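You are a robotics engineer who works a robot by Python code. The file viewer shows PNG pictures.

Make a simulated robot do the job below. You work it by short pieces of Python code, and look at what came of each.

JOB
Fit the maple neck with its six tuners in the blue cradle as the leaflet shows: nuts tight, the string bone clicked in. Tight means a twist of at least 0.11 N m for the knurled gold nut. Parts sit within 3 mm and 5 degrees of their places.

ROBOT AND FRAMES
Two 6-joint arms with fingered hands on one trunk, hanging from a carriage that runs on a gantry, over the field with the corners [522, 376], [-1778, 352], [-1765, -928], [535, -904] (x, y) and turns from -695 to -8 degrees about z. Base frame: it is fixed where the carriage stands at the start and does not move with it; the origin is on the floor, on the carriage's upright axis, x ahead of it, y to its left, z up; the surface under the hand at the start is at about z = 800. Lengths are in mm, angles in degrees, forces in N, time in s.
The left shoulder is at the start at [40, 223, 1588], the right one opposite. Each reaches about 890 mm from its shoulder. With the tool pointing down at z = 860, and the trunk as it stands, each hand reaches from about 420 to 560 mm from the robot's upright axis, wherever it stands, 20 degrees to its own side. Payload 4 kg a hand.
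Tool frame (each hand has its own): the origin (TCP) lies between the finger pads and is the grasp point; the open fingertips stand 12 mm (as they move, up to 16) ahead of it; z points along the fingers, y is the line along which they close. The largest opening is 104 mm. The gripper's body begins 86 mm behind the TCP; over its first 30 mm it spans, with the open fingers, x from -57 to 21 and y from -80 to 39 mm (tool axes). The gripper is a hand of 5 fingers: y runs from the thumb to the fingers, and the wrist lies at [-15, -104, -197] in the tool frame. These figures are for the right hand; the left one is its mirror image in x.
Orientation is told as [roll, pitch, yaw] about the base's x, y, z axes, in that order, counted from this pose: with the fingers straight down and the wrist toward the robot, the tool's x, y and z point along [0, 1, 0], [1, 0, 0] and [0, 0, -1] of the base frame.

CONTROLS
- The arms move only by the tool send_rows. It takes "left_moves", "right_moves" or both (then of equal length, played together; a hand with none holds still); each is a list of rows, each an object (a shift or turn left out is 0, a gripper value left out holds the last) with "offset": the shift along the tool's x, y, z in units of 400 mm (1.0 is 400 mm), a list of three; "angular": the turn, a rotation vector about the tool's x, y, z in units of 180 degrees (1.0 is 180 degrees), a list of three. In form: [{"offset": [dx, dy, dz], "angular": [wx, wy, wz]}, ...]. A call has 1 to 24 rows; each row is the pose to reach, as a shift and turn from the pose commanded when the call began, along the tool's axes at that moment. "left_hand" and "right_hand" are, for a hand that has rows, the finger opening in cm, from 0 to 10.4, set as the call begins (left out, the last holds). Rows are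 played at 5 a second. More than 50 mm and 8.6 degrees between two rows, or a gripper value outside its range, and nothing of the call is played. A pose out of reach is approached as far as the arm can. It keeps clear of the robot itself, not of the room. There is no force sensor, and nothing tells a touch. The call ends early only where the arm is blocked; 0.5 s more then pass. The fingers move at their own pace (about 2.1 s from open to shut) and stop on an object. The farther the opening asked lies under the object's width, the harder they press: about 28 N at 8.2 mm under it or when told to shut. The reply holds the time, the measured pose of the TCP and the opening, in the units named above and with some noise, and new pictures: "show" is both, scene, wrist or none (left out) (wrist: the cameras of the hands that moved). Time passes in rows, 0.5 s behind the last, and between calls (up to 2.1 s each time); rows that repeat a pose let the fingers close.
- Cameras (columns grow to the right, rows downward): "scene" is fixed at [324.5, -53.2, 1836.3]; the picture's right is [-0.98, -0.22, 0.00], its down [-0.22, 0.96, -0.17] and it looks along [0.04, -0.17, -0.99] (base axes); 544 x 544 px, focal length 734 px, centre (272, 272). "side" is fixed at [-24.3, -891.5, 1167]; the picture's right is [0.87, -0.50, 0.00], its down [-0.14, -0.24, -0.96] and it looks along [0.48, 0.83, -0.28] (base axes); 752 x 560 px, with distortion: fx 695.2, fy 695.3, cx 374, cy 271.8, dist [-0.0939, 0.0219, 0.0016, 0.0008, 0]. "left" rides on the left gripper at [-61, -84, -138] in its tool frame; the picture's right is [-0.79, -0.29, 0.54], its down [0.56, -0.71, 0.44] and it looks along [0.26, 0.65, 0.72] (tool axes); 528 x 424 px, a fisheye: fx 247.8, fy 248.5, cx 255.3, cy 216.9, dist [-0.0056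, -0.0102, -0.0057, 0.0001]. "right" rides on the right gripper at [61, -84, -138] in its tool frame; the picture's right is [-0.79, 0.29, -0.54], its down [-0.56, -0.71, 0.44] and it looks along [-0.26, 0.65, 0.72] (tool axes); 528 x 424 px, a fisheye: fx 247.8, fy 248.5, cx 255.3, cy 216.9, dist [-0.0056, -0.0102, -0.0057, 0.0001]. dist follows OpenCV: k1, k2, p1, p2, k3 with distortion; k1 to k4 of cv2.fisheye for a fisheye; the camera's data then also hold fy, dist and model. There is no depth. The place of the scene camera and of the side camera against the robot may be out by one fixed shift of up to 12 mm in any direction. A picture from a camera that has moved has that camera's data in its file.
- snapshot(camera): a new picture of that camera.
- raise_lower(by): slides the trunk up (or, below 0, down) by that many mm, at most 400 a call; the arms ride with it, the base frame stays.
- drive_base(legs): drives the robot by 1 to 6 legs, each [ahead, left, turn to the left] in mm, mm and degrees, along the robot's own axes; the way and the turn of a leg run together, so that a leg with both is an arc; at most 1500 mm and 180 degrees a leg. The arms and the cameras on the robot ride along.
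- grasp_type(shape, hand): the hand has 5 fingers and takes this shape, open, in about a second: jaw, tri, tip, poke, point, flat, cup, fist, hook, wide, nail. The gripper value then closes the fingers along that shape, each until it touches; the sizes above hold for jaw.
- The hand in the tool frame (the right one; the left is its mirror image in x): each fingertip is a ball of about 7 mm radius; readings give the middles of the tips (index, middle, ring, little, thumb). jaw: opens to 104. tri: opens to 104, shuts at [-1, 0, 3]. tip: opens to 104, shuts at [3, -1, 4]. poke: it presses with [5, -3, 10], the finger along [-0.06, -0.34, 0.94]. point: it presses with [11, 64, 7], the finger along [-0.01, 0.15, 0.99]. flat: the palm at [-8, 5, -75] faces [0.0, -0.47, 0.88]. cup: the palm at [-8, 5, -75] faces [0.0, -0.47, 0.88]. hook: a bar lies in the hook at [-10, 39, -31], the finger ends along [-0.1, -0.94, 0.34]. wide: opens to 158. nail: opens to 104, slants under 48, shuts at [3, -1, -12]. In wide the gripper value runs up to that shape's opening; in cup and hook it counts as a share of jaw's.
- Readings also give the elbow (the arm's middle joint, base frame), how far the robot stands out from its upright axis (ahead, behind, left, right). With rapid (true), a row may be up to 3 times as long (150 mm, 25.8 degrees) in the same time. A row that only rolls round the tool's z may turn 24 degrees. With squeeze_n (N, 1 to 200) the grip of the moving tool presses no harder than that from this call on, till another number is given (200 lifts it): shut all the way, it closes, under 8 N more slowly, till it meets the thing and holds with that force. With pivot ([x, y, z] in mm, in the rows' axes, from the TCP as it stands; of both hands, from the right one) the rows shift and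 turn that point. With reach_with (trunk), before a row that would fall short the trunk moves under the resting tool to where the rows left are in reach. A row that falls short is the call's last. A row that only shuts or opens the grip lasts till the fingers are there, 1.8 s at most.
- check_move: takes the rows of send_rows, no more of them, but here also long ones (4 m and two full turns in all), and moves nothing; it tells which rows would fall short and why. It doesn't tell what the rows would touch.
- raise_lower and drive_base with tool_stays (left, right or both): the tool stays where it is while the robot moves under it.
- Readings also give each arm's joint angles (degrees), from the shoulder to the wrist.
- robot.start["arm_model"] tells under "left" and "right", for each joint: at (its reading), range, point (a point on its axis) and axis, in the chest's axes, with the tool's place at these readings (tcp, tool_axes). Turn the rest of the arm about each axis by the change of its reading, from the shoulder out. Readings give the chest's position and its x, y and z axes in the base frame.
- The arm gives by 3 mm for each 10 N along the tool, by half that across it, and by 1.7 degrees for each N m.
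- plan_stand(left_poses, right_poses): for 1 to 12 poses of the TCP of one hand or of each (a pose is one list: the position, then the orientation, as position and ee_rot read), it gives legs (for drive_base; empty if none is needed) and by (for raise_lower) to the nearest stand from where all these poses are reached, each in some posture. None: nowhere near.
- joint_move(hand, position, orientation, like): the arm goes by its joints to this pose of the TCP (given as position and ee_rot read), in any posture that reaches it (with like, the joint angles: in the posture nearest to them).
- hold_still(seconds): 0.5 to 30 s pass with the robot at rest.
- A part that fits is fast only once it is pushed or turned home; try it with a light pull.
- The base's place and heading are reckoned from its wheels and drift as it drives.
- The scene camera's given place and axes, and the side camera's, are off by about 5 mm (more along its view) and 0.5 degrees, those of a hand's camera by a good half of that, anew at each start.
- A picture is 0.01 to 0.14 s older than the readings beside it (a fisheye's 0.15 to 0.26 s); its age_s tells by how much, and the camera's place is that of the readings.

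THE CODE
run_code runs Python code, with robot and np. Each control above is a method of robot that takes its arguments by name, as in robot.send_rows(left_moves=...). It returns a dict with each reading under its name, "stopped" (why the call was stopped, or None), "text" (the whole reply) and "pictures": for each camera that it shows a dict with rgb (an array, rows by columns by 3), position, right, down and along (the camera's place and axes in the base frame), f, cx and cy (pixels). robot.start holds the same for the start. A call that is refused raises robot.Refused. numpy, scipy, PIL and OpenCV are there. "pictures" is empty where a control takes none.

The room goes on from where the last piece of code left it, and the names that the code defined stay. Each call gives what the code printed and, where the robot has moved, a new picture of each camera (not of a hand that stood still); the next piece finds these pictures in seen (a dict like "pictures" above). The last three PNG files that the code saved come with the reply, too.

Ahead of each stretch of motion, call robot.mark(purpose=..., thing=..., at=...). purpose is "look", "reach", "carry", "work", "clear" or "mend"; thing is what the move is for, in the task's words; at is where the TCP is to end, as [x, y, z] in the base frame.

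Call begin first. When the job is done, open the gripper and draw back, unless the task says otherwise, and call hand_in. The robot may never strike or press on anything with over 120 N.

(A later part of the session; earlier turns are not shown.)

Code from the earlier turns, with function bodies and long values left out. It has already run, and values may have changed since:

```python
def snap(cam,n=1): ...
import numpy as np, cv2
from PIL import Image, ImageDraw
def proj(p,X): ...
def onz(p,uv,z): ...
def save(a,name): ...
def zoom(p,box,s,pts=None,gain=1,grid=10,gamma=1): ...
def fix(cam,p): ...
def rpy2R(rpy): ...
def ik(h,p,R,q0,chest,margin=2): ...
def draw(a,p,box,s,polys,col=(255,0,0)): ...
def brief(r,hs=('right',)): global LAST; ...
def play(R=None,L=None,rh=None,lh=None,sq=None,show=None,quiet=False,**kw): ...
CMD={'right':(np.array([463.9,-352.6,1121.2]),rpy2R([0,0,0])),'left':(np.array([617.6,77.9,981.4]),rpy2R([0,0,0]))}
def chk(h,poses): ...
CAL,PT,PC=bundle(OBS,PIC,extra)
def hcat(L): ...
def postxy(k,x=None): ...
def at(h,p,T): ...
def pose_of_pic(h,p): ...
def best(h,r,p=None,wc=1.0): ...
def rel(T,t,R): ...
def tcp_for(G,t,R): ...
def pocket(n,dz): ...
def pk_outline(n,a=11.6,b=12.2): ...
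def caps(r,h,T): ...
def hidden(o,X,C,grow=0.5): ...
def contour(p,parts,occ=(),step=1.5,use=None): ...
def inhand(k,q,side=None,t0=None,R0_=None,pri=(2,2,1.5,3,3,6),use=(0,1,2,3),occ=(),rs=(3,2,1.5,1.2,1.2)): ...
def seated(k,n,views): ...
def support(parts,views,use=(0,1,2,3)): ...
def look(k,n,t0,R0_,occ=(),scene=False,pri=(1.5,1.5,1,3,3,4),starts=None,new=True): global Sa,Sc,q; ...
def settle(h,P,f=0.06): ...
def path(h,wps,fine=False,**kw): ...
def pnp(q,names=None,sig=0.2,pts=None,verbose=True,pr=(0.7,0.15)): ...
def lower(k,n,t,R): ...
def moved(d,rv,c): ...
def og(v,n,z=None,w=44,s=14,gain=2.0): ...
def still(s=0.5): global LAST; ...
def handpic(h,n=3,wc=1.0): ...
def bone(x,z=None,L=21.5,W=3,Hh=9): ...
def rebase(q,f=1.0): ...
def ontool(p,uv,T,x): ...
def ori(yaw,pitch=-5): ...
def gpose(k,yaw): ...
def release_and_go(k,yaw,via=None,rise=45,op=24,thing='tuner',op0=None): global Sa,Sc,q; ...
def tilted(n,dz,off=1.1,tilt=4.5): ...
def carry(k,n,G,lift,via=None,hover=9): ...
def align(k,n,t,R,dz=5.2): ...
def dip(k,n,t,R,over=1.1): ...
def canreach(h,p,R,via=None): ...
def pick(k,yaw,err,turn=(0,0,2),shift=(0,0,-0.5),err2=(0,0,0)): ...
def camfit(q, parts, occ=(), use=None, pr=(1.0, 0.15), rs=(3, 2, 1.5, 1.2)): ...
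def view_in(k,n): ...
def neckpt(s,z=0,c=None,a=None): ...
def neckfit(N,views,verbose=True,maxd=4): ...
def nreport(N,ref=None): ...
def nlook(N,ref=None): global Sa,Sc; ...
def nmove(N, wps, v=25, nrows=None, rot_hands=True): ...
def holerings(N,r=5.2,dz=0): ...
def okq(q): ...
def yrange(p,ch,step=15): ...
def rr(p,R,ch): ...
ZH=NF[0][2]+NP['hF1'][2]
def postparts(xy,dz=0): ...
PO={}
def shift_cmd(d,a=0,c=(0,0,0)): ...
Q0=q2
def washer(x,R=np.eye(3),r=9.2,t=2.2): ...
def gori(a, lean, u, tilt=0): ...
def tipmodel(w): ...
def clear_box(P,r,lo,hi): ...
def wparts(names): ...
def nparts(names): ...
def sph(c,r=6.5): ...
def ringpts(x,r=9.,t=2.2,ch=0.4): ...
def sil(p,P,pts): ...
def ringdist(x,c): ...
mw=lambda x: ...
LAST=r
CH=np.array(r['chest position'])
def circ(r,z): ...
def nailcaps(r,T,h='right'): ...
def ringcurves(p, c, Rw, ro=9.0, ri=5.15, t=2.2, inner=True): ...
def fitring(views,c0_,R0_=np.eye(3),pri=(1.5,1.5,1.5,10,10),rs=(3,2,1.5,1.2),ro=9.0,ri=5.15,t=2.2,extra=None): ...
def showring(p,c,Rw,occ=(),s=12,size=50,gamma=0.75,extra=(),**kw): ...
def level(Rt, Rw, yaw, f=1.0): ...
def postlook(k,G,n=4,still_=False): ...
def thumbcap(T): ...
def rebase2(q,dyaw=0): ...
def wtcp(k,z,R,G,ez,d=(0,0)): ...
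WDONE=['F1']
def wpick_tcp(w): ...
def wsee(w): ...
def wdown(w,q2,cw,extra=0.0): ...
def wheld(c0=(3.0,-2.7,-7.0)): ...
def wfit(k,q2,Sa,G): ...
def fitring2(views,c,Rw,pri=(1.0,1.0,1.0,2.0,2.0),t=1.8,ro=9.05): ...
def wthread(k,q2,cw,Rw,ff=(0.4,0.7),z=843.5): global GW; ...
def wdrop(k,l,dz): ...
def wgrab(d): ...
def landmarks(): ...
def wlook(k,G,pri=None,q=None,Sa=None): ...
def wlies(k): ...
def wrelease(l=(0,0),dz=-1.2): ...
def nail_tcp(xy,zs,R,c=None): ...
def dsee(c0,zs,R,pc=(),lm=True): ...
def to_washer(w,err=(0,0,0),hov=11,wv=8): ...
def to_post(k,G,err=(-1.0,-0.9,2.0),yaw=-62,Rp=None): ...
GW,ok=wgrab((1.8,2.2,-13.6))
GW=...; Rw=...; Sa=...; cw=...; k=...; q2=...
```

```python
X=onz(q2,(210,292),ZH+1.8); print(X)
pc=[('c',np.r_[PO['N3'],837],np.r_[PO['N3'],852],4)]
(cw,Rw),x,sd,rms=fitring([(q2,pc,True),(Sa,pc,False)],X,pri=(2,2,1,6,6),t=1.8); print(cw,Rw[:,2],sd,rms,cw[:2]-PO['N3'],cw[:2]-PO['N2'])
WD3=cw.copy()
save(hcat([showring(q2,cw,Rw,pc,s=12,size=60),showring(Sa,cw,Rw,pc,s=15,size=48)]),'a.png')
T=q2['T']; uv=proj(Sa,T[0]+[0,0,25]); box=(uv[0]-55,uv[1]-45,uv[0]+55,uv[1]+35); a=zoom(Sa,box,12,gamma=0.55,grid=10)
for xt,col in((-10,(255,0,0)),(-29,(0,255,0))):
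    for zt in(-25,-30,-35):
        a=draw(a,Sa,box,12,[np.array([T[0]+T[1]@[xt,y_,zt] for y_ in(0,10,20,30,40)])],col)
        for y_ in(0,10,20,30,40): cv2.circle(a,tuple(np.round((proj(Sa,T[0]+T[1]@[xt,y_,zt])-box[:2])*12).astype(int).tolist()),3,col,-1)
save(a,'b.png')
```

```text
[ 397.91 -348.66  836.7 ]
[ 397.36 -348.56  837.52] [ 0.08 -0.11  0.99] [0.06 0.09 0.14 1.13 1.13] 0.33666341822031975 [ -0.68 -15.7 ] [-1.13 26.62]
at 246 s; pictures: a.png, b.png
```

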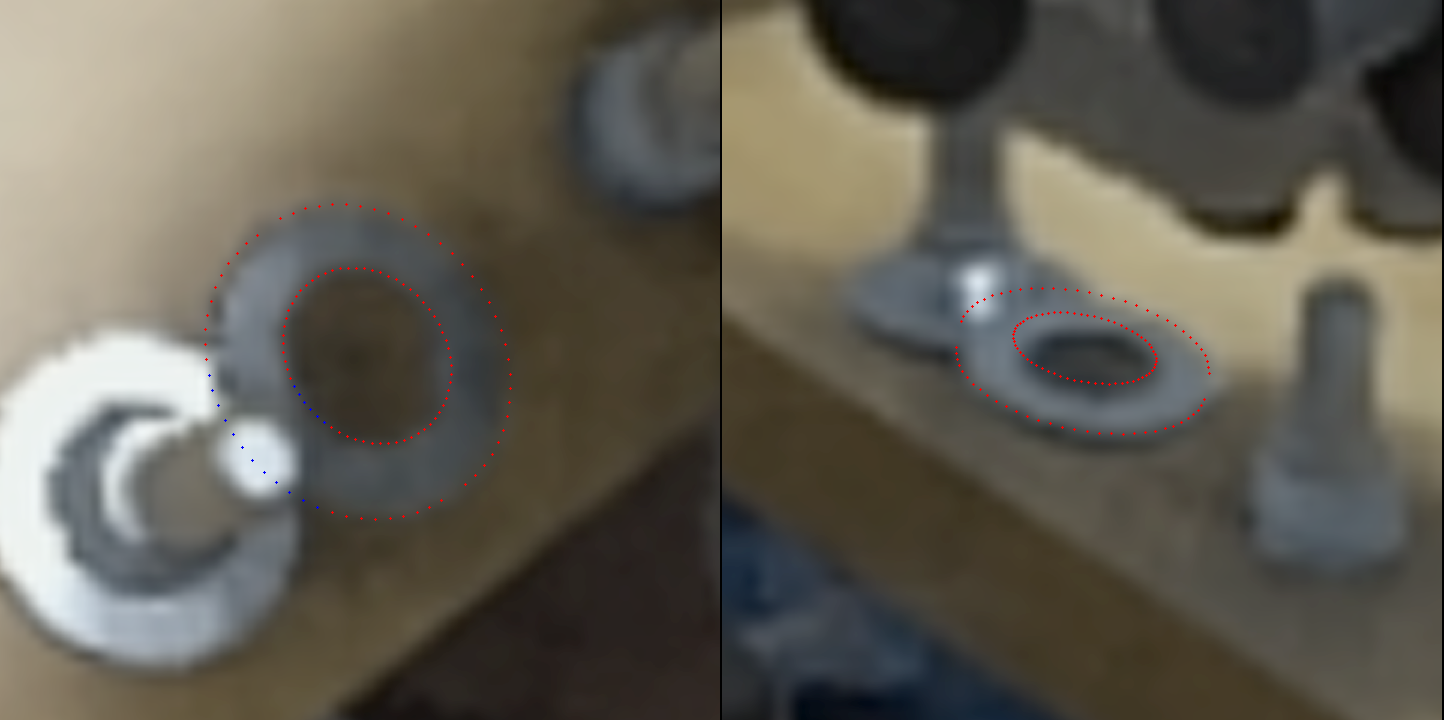

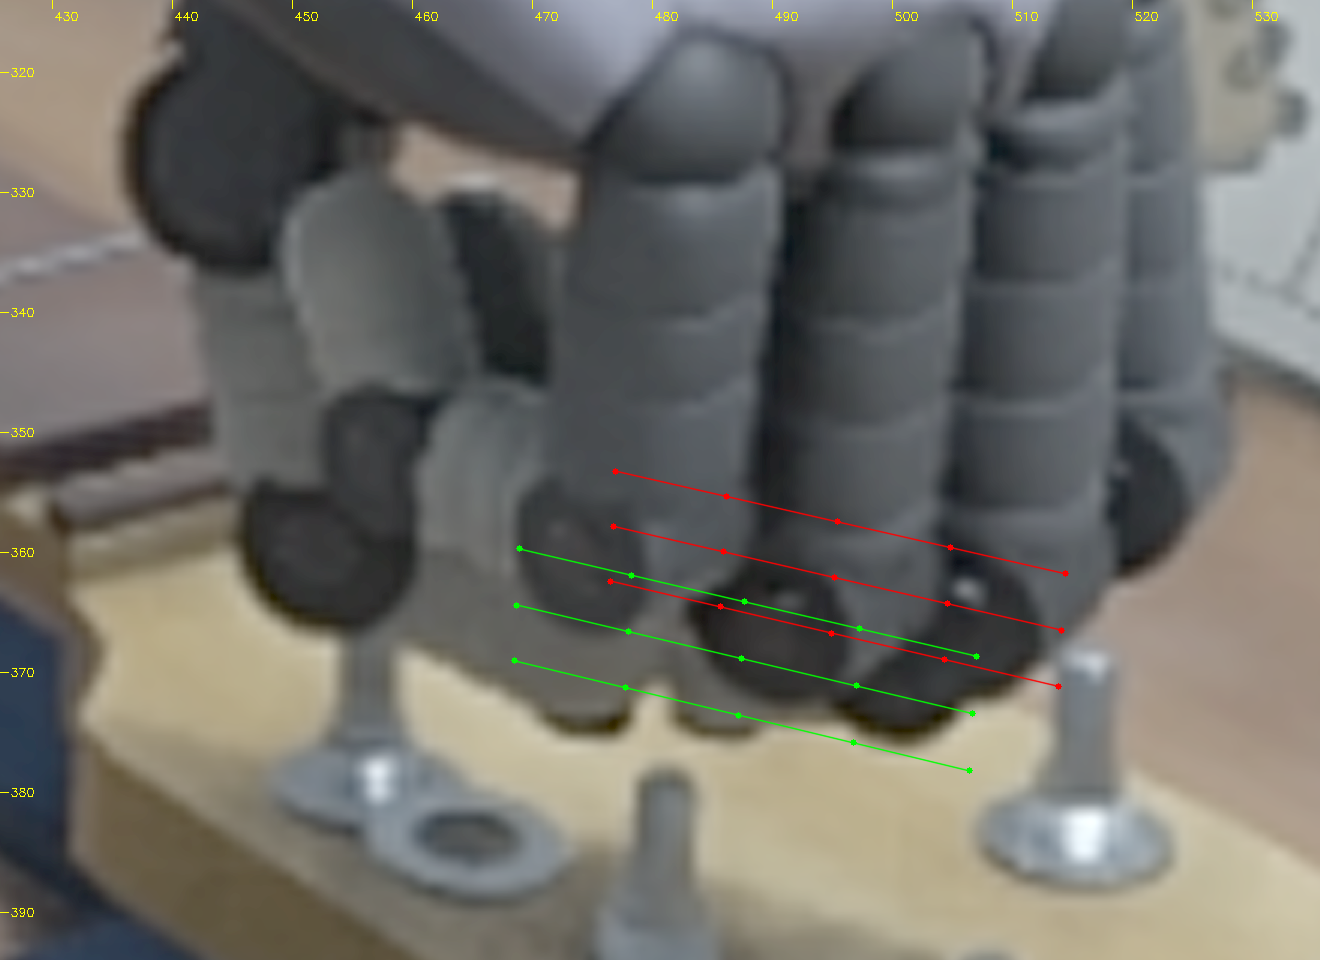

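```python
R3=rpy2R([0,0,-20]); WD3=np.array([397.5,-348.8,837.0])
tg=nail_tcp(WD3[:2],ZH,R3); p0,R=CMD['right']; err=np.array([-2.5,0,1.5])-R3[:,1]*2
robot.mark(purpose='mend',thing='washer',at=tg.tolist())
P=settle('right',path('right',[(p0+[0,4,7],rpy2R([0,0,-55])),(tg+[0,0,30]-err,R3),(tg+[0,0,9]-err,R3,8)],w=7)); c=chk('right',P); print(len(P),c)
qq=LAST['right_joint angles']
for p_,R_ in P[::2]:
    qq,e=ik('right',p_,R_,qq,CH); print(qq.round(0),round(e,1))
assert c.startswith('every') and abs(qq[5])>12
r=play(R=P,rh=24,sq=5); print(r['right_fingertips'])
q2,Sa,togo=dsee(WD3,ZH,R3,pc)
```

```text
11 every row is in reach
[-18.  49.   0.  78.  13. -45.  72.] 0.0
[-22.  52.   0.  79.  19. -36.  61.] 0.0
[-24.  54.   0.  80.  30. -28.  44.] 0.0
[-24.  56.   0.  79.  46. -24.  22.] 0.0
[-21.  53.   0.  76.  48. -25.  16.] 0.0
[-20.  53.   0.  76.  48. -25.  15.] 0.0
t 248.8 stopped None chest [60.4, 311.2, 1389.4]
  right [ 401.2 -354.3  836.8] [0.0, -0.5, -20.0] w 21.0 | meas-cmd [-1.53 -1.31  1.7 ] [-0.17 -0.47 -0.  ] q [-21.0, 53.1, 0.0, 76.1, 47.6, -24.4, 15.8]
[[7.8, 17.8, -11.6], [-9.5, -4.4, -46.7], [-26.4, -6.7, -55.1], [-41.6, -10.0, -62.1], [0.7, -19.7, -13.4]]
camfit [ 0.17  0.96  0.01 -0.13 -0.22  0.11] [0.08 0.1  0.15 0.11 0.08 0.05] 0.67 tcp-cmd [-0.75  0.22  1.08]
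washer [-0.28 -0.97] [0.13 0.15] 0.54
tips [ 421.27 -351.45  847.94] [ 383.58 -345.32  849.39] to go [-3.91 -0.51 -8.58] [ -0.09  -0.55 -19.94]
at 249 s; pictures: scene, right, side, b.png, a.png
```

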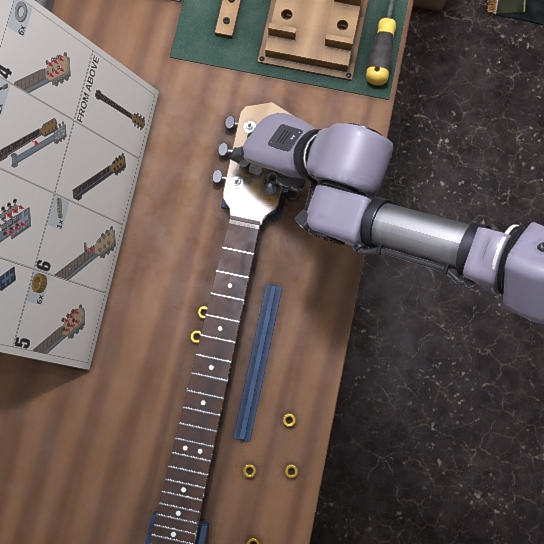

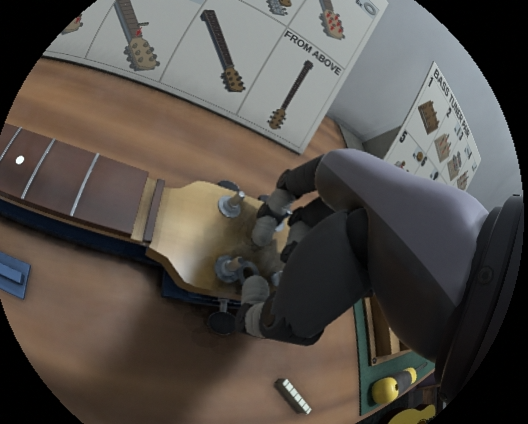

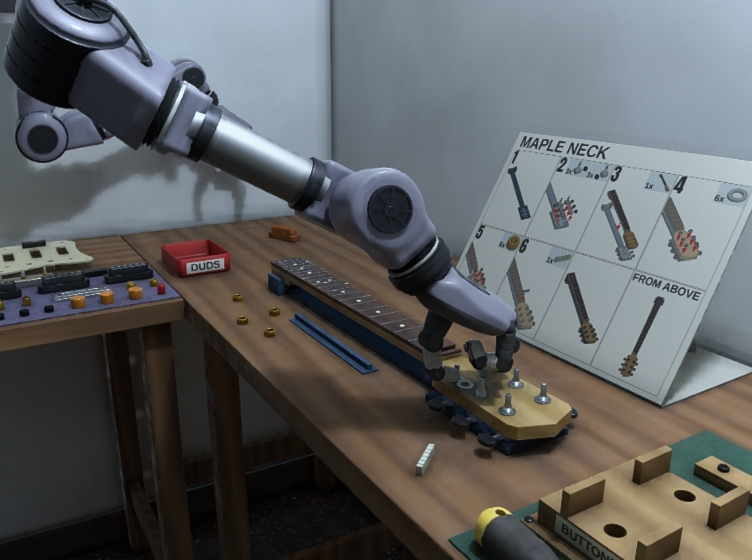

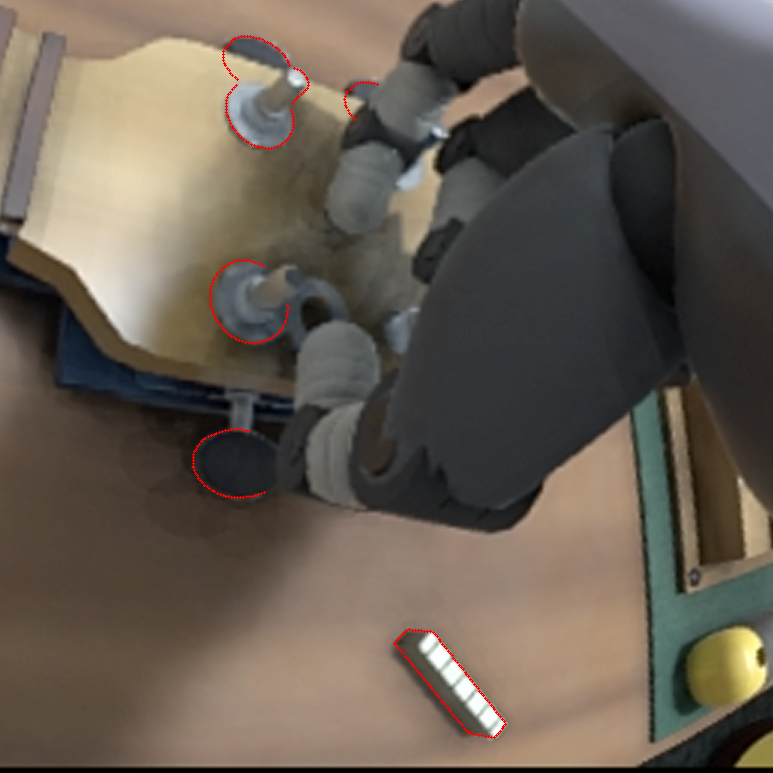

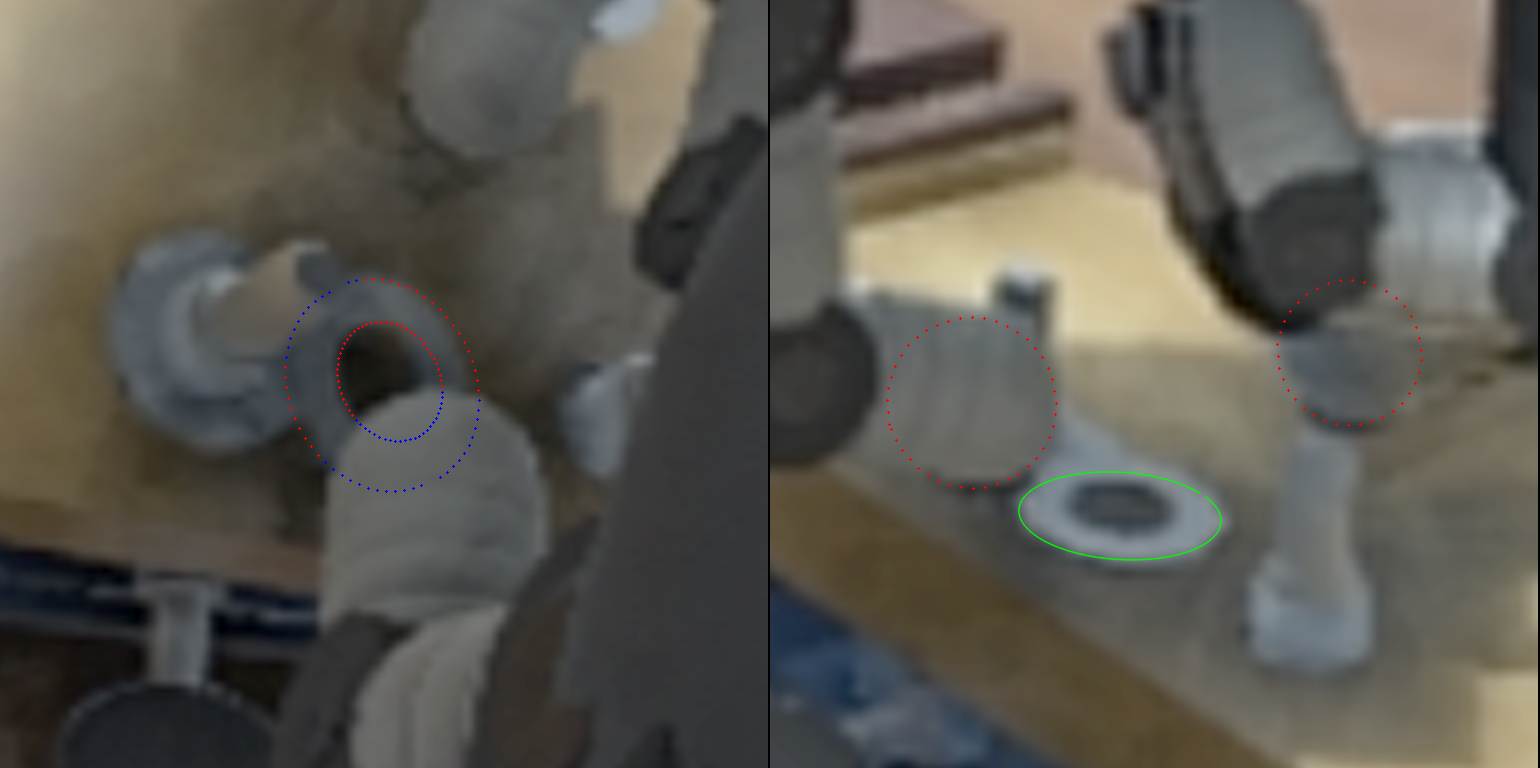

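```python
GW,ok=wgrab((-2.7,-0.2,-9.8)); print(ok)
```

```text
t 250.0 stopped None chest [60.6, 311.1, 1389.4]
  right [ 399.6 -353.7  829.2] [0.0, -0.5, -20.0] w 21.8 | meas-cmd [-0.43 -0.51  3.9 ] [-0.17 -0.47 -0.  ] q [-20.0, 52.0, 0.0, 74.7, 48.4, -24.2, 13.5]
[[8.2, 18.0, -12.2], [-9.5, -4.4, -46.7], [-26.4, -6.7, -55.1], [-41.6, -10.0, -62.1], [0.4, -20.4, -13.3]]
t 251.3 stopped None chest [60.5, 311.1, 1389.4]
  right [ 400.1 -354.4  828.7] [0.0, -0.5, -20.0] w 10.8 | meas-cmd [ 0.07 -1.21  3.4 ] [-0.17 -0.47 -0.  ] q [-20.0, 51.9, 0.0, 74.6, 48.5, -24.1, 13.4]
[[7.4, 10.4, -11.2], [1.0, -15.0, -13.2]] tips apart 26.3
held [ 0.13 -0.8   0.03  2.52  2.17] [0.44 0.56 0.87 1.57 3.05] 0.54 in tool [ 2.59 -1.6  -7.53]
True
at 251 s; pictures: scene, right, side, a.png, b.png
```

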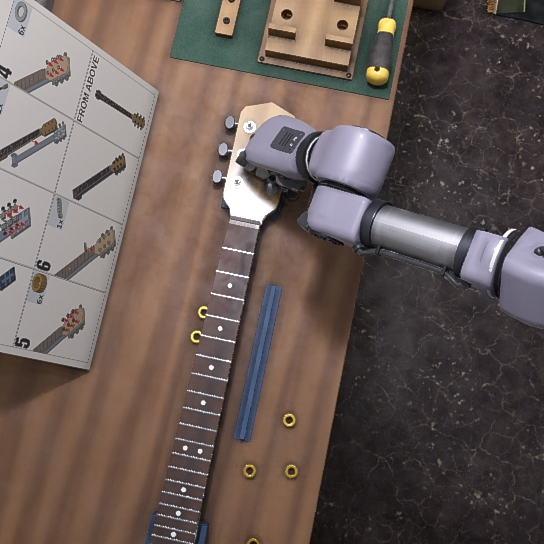

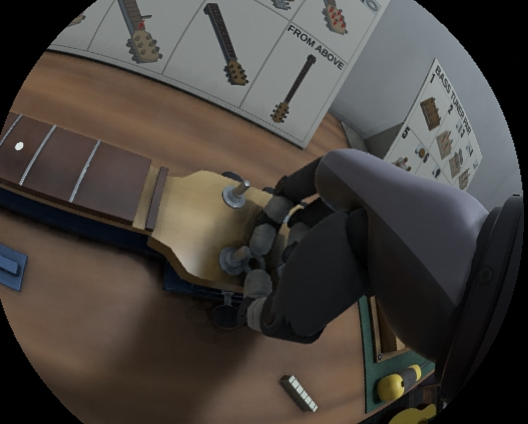

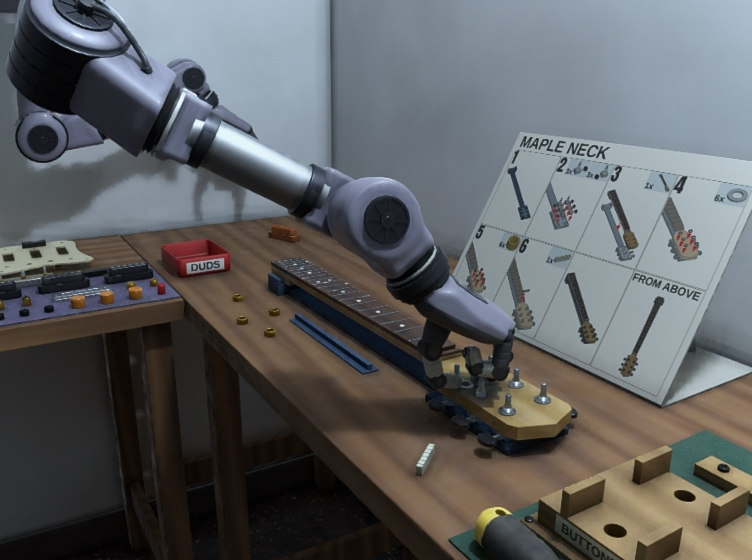

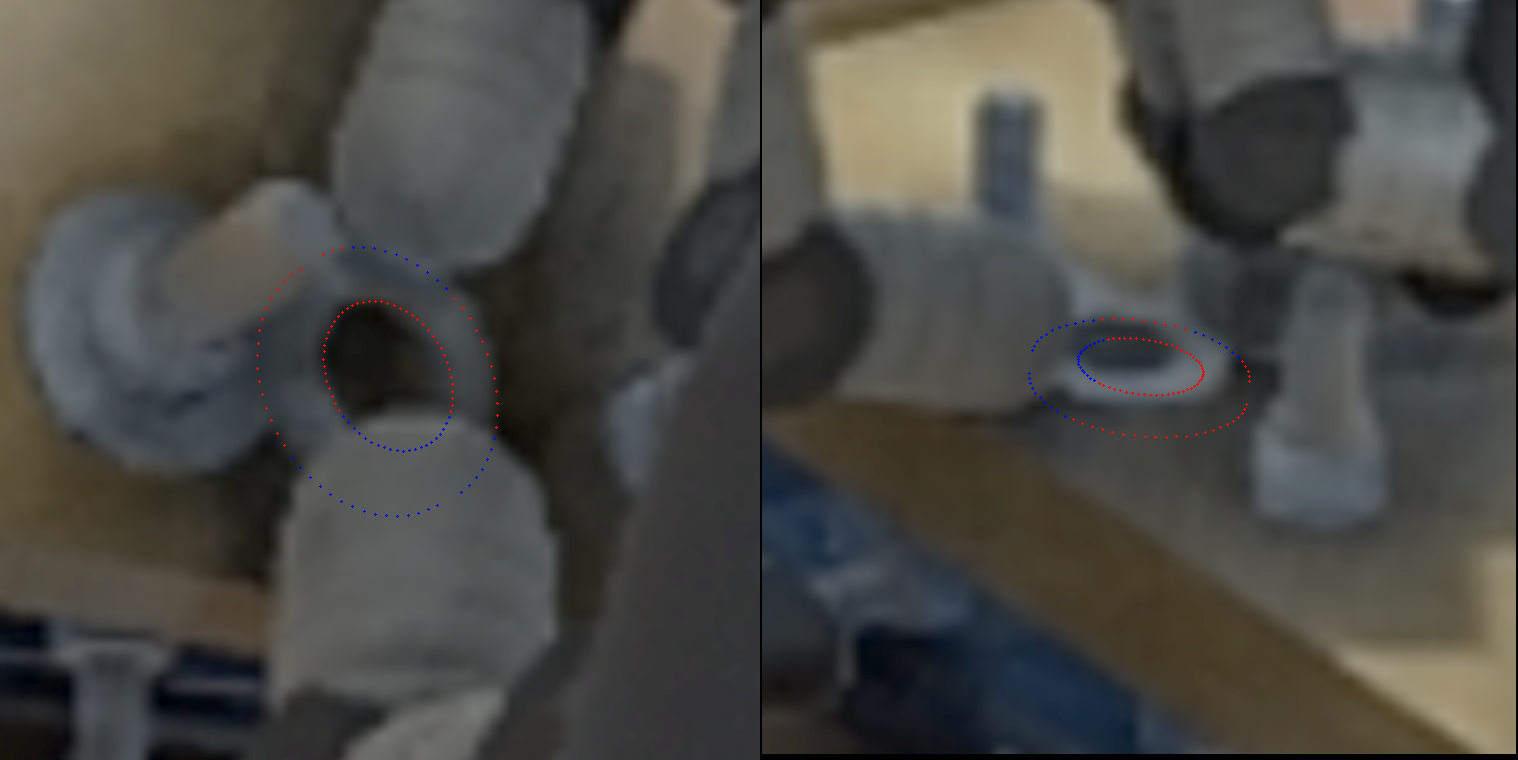

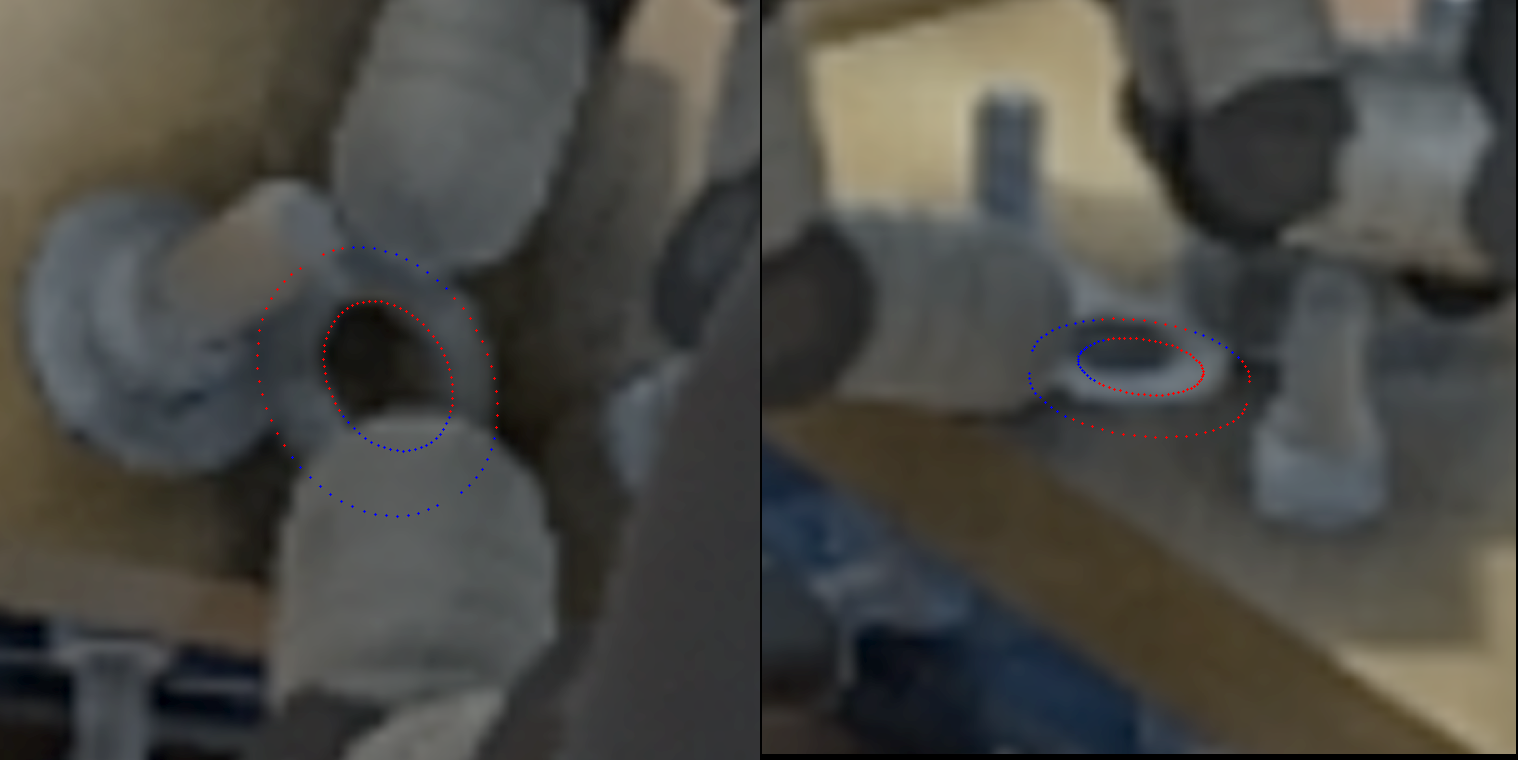

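```python
k='N2'; GW=(np.array([2.9,-2.0,-7.7]),rpy2R([0,0,0]).T); p0,R=CMD['right']
tg=np.r_[PO[k],859.5]-R@GW[0]-np.array([-1.0,0.3,1.8])
robot.mark(purpose='carry',thing='washer',at=(tg-[0,0,19]).tolist())
top=np.r_[p0[:2],tg[2]+2]
P=[(p0+[0,0,z],R) for z in(4,12,20)]+[(top+[0,-2,-1],R),(top*0.55+tg*0.45+[0,0,1],R),(top*0.15+tg*0.85+[0,0,1],R),(tg+[0,0.3,0.2],R),(tg,R)]
c=chk('right',P); assert c.startswith('every'),c
r=play(R=P,sq=4); print(r['right_fingertips'])
q2,Sa,cw,Rw=wlook(k,GW)
```

```text
t 253.2 stopped None chest [60.5, 311.2, 1389.4]
  right [ 398.4 -377.8  852.7] [0.0, -0.5, -20.0] w 9.4 | meas-cmd [-1.97  1.09  2.7 ] [-0.17 -0.47 -0.  ] q [-21.2, 57.0, 0.0, 74.2, 56.2, -23.8, 10.5]
[[7.4, 10.4, -11.2], [-9.8, -4.4, -56.2], [-27.3, -4.9, -63.0], [-43.0, -7.3, -67.4], [-0.2, -15.0, -12.6]]
camfit [ 0.27  0.58  0.19 -0.12  0.04 -0.1 ] [0.07 0.08 0.14 0.11 0.07 0.05] 0.76 tcp-cmd [-0.84  0.92  1.8 ]
ring 83.0 [0.19 0.14 0.2  1.01 1.33] 0.49 in tool [ 3.22 -1.68 -7.42] off [  0.55   0.84 859.2 ] n [-0.    0.08  1.  ]
at 253 s; pictures: scene, right, side, b.png, a.png
```

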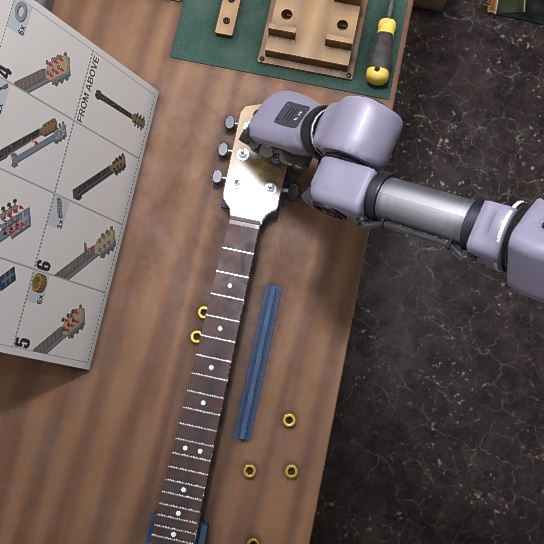

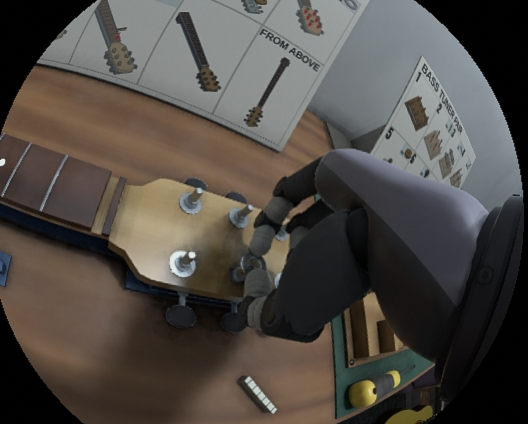

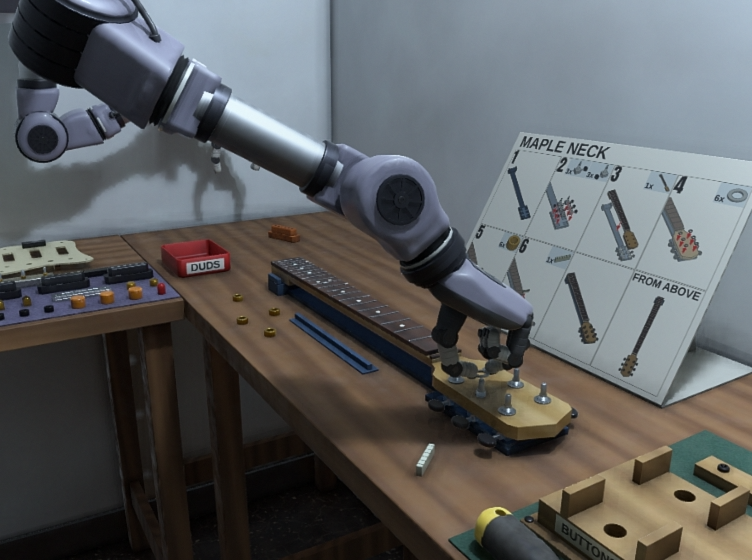

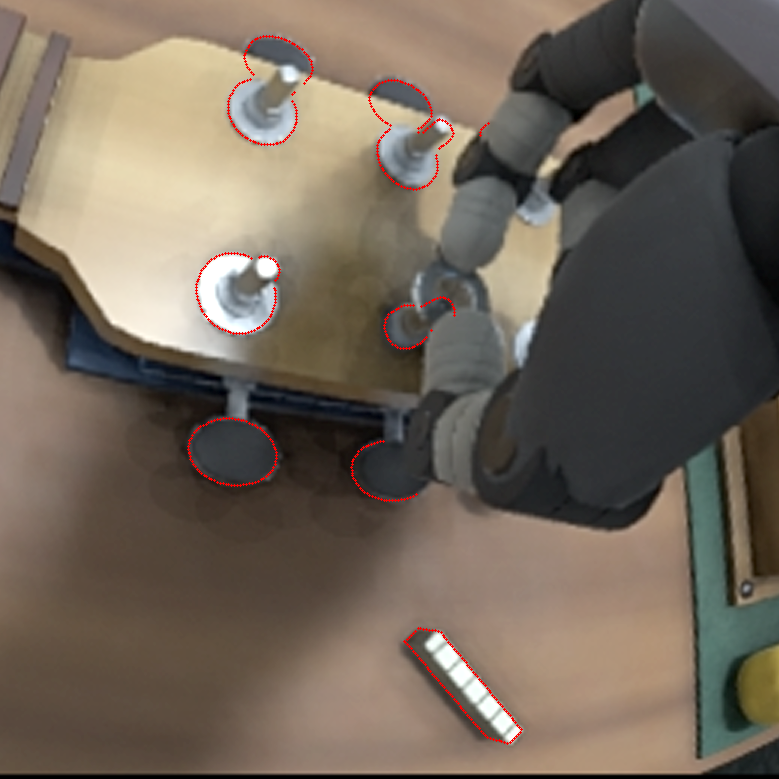

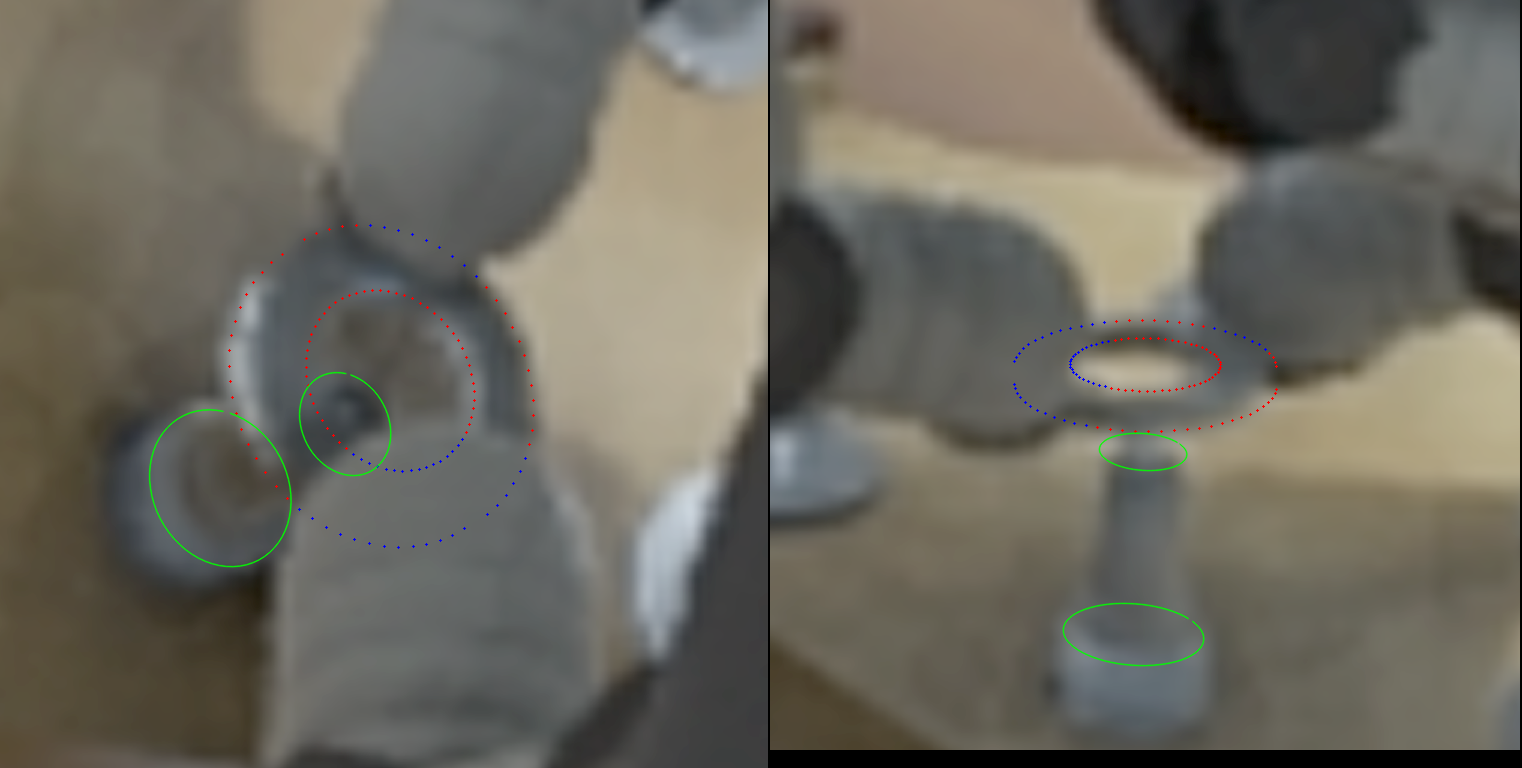

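```python
q2,Sa,cw,Rw=wthread(k,q2,cw,Rw,ff=(0.0,0.2),z=843)
```

```text
t 254.3 stopped None chest [60.6, 311.2, 1389.4]
  right [ 400.  -380.4  835.5] [0.0, -0.5, -20.0] w 9.4 | meas-cmd [ 0.18 -0.87  1.7 ] [-0.17 -0.47 -0.  ] q [-17.7, 54.2, 0.0, 70.6, 58.0, -24.5, 4.7]
5 [[7.4, 10.4, -11.2], [-9.8, -4.4, -56.2], [-27.3, -4.9, -63.0], [-43.0, -7.3, -67.4], [-0.2, -15.0, -12.6]]
camfit [-0.96  1.51  2.26 -0.12  0.08 -0.1 ] [0.06 0.06 0.12 0.1  0.07 0.04] 0.72 tcp-cmd [-0.86  0.96  3.33]
ring 54.6 [0.22 0.23 0.31 1.76 1.73] 0.39 in tool [ 3.55 -1.99 -8.23] off [ -0.2    0.66 845.34] n [-0.    0.07  1.  ]
at 254 s; pictures: scene, right, side, b.png, a.png
```

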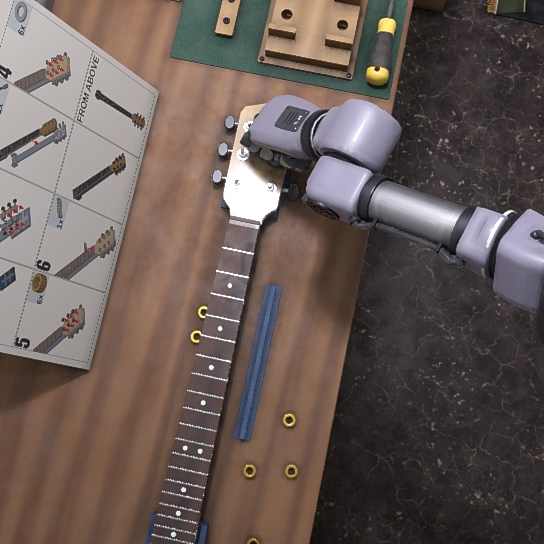

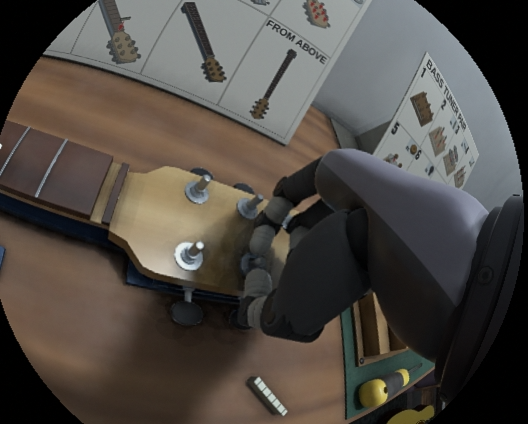

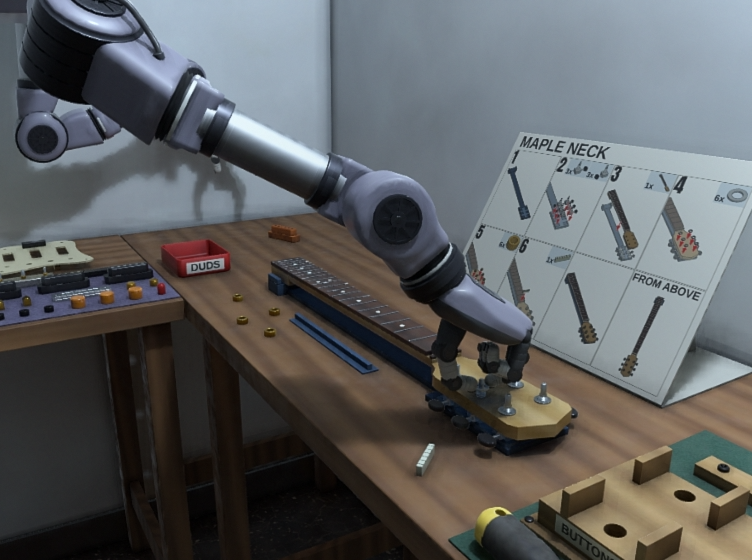

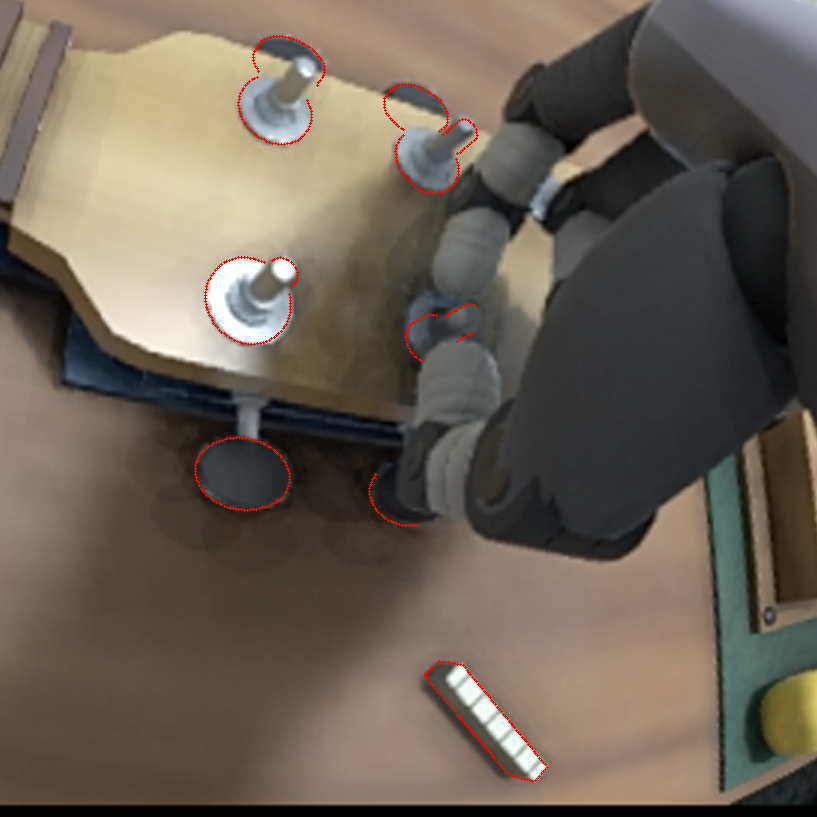

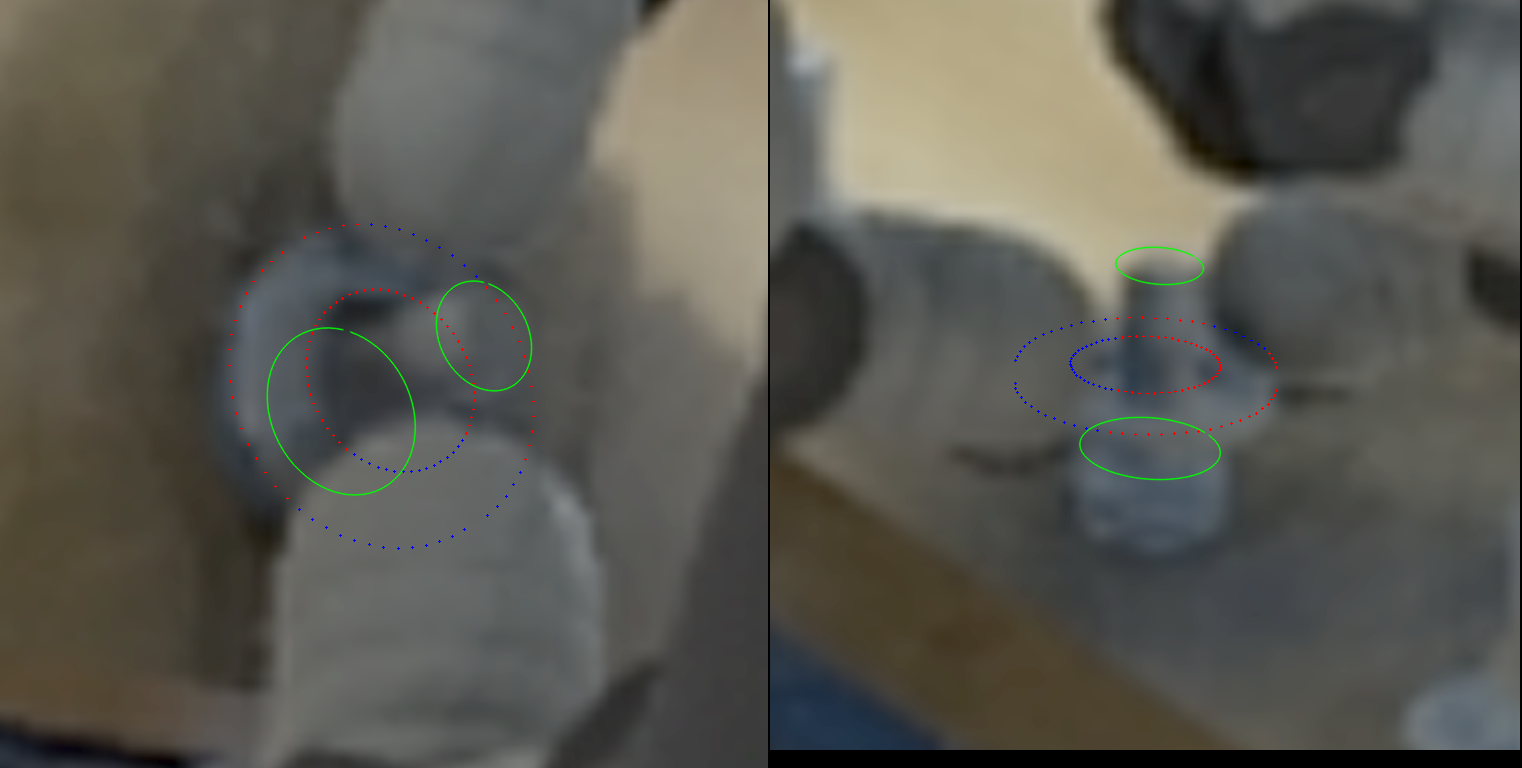

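```python
wrelease((0.0,-0.2),-4.2); WDONE.append(k); brief(LAST); wlies(k)
Sc=fix('scene',snap('scene',4)); Sa=fix('side',snap('side',6))
ims=[]
for n in('n3','n4','n5'):
    uv=proj(Q0,PT[n]); ims.append(zoom(Q0,(uv[0]-18,uv[1]-18,uv[0]+18,uv[1]+18),12,grid=0,gamma=0.8))
save(hcat(ims),'a.png')
print(LAST['text'])
```

```text
t 257.9 stopped None chest [60.5, 311.2, 1389.4]
  right [ 396.4 -381.2  862.4] [-0.1, -0.5, -20.0] w 24.1 | meas-cmd [-3.42 -1.47  2.8 ] [-0.26 -0.44 -0.  ] q [-23.9, 59.3, 0.0, 76.1, 55.8, -22.7, 13.9]
lies N2 [-0.12  0.11  0.2  -3.09  2.6 ] 0.24
clock: 257.9
left_position: [481.5, 599.2, 952.0]
left_ee_rot: [0.1, -0.1, -0.1]
left_gripper_width: 70.9
left_shape: tri
left_fingertips: [[-8.8, 43.5, 4.6], [9.7, 42.8, 4.5], [26.2, -7.3, -56.4], [41.6, -9.9, -61.5], [0.7, -44.3, 2.6]]
left_joint angles: [-8.6, 5.2, 0.0, 123.1, 3.8, -77.3, 3.0]
left_elbow: [80.9, 566.7, 1043.7]
right_position: [396.4, -381.2, 862.4]
right_ee_rot: [-0.1, -0.5, -20.0]
right_gripper_width: 24.1
right_shape: nail
right_fingertips: [[7.3, 17.7, -11.6], [-10.3, -4.2, -47.6], [-26.9, -7.4, -55.0], [-42.2, -10.4, -61.4], [0.0, -20.3, -12.6]]
right_joint angles: [-23.9, 59.3, 0.0, 76.1, 55.8, -22.7, 13.9]
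right_elbow: [57.9, -208.0, 1215.6]
right joints allow a turn about the tool's z of: [0.0, 0.0]
trunk travel left (down, up): [-563.0, 237.0]
robot x, y, heading: [62.0, 312.1, 0.1]
stands out: [491.0, 94.0, 351.0, 758.0]
chest position: [60.5, 311.2, 1389.4]
chest axes: [[1.0, -0.0016, 0.0], [0.0016, 1.0, 0.0001], [0.0, -0.0001, 1.0]]
at 258 s; pictures: scene, right, side, c.png, a.png
```

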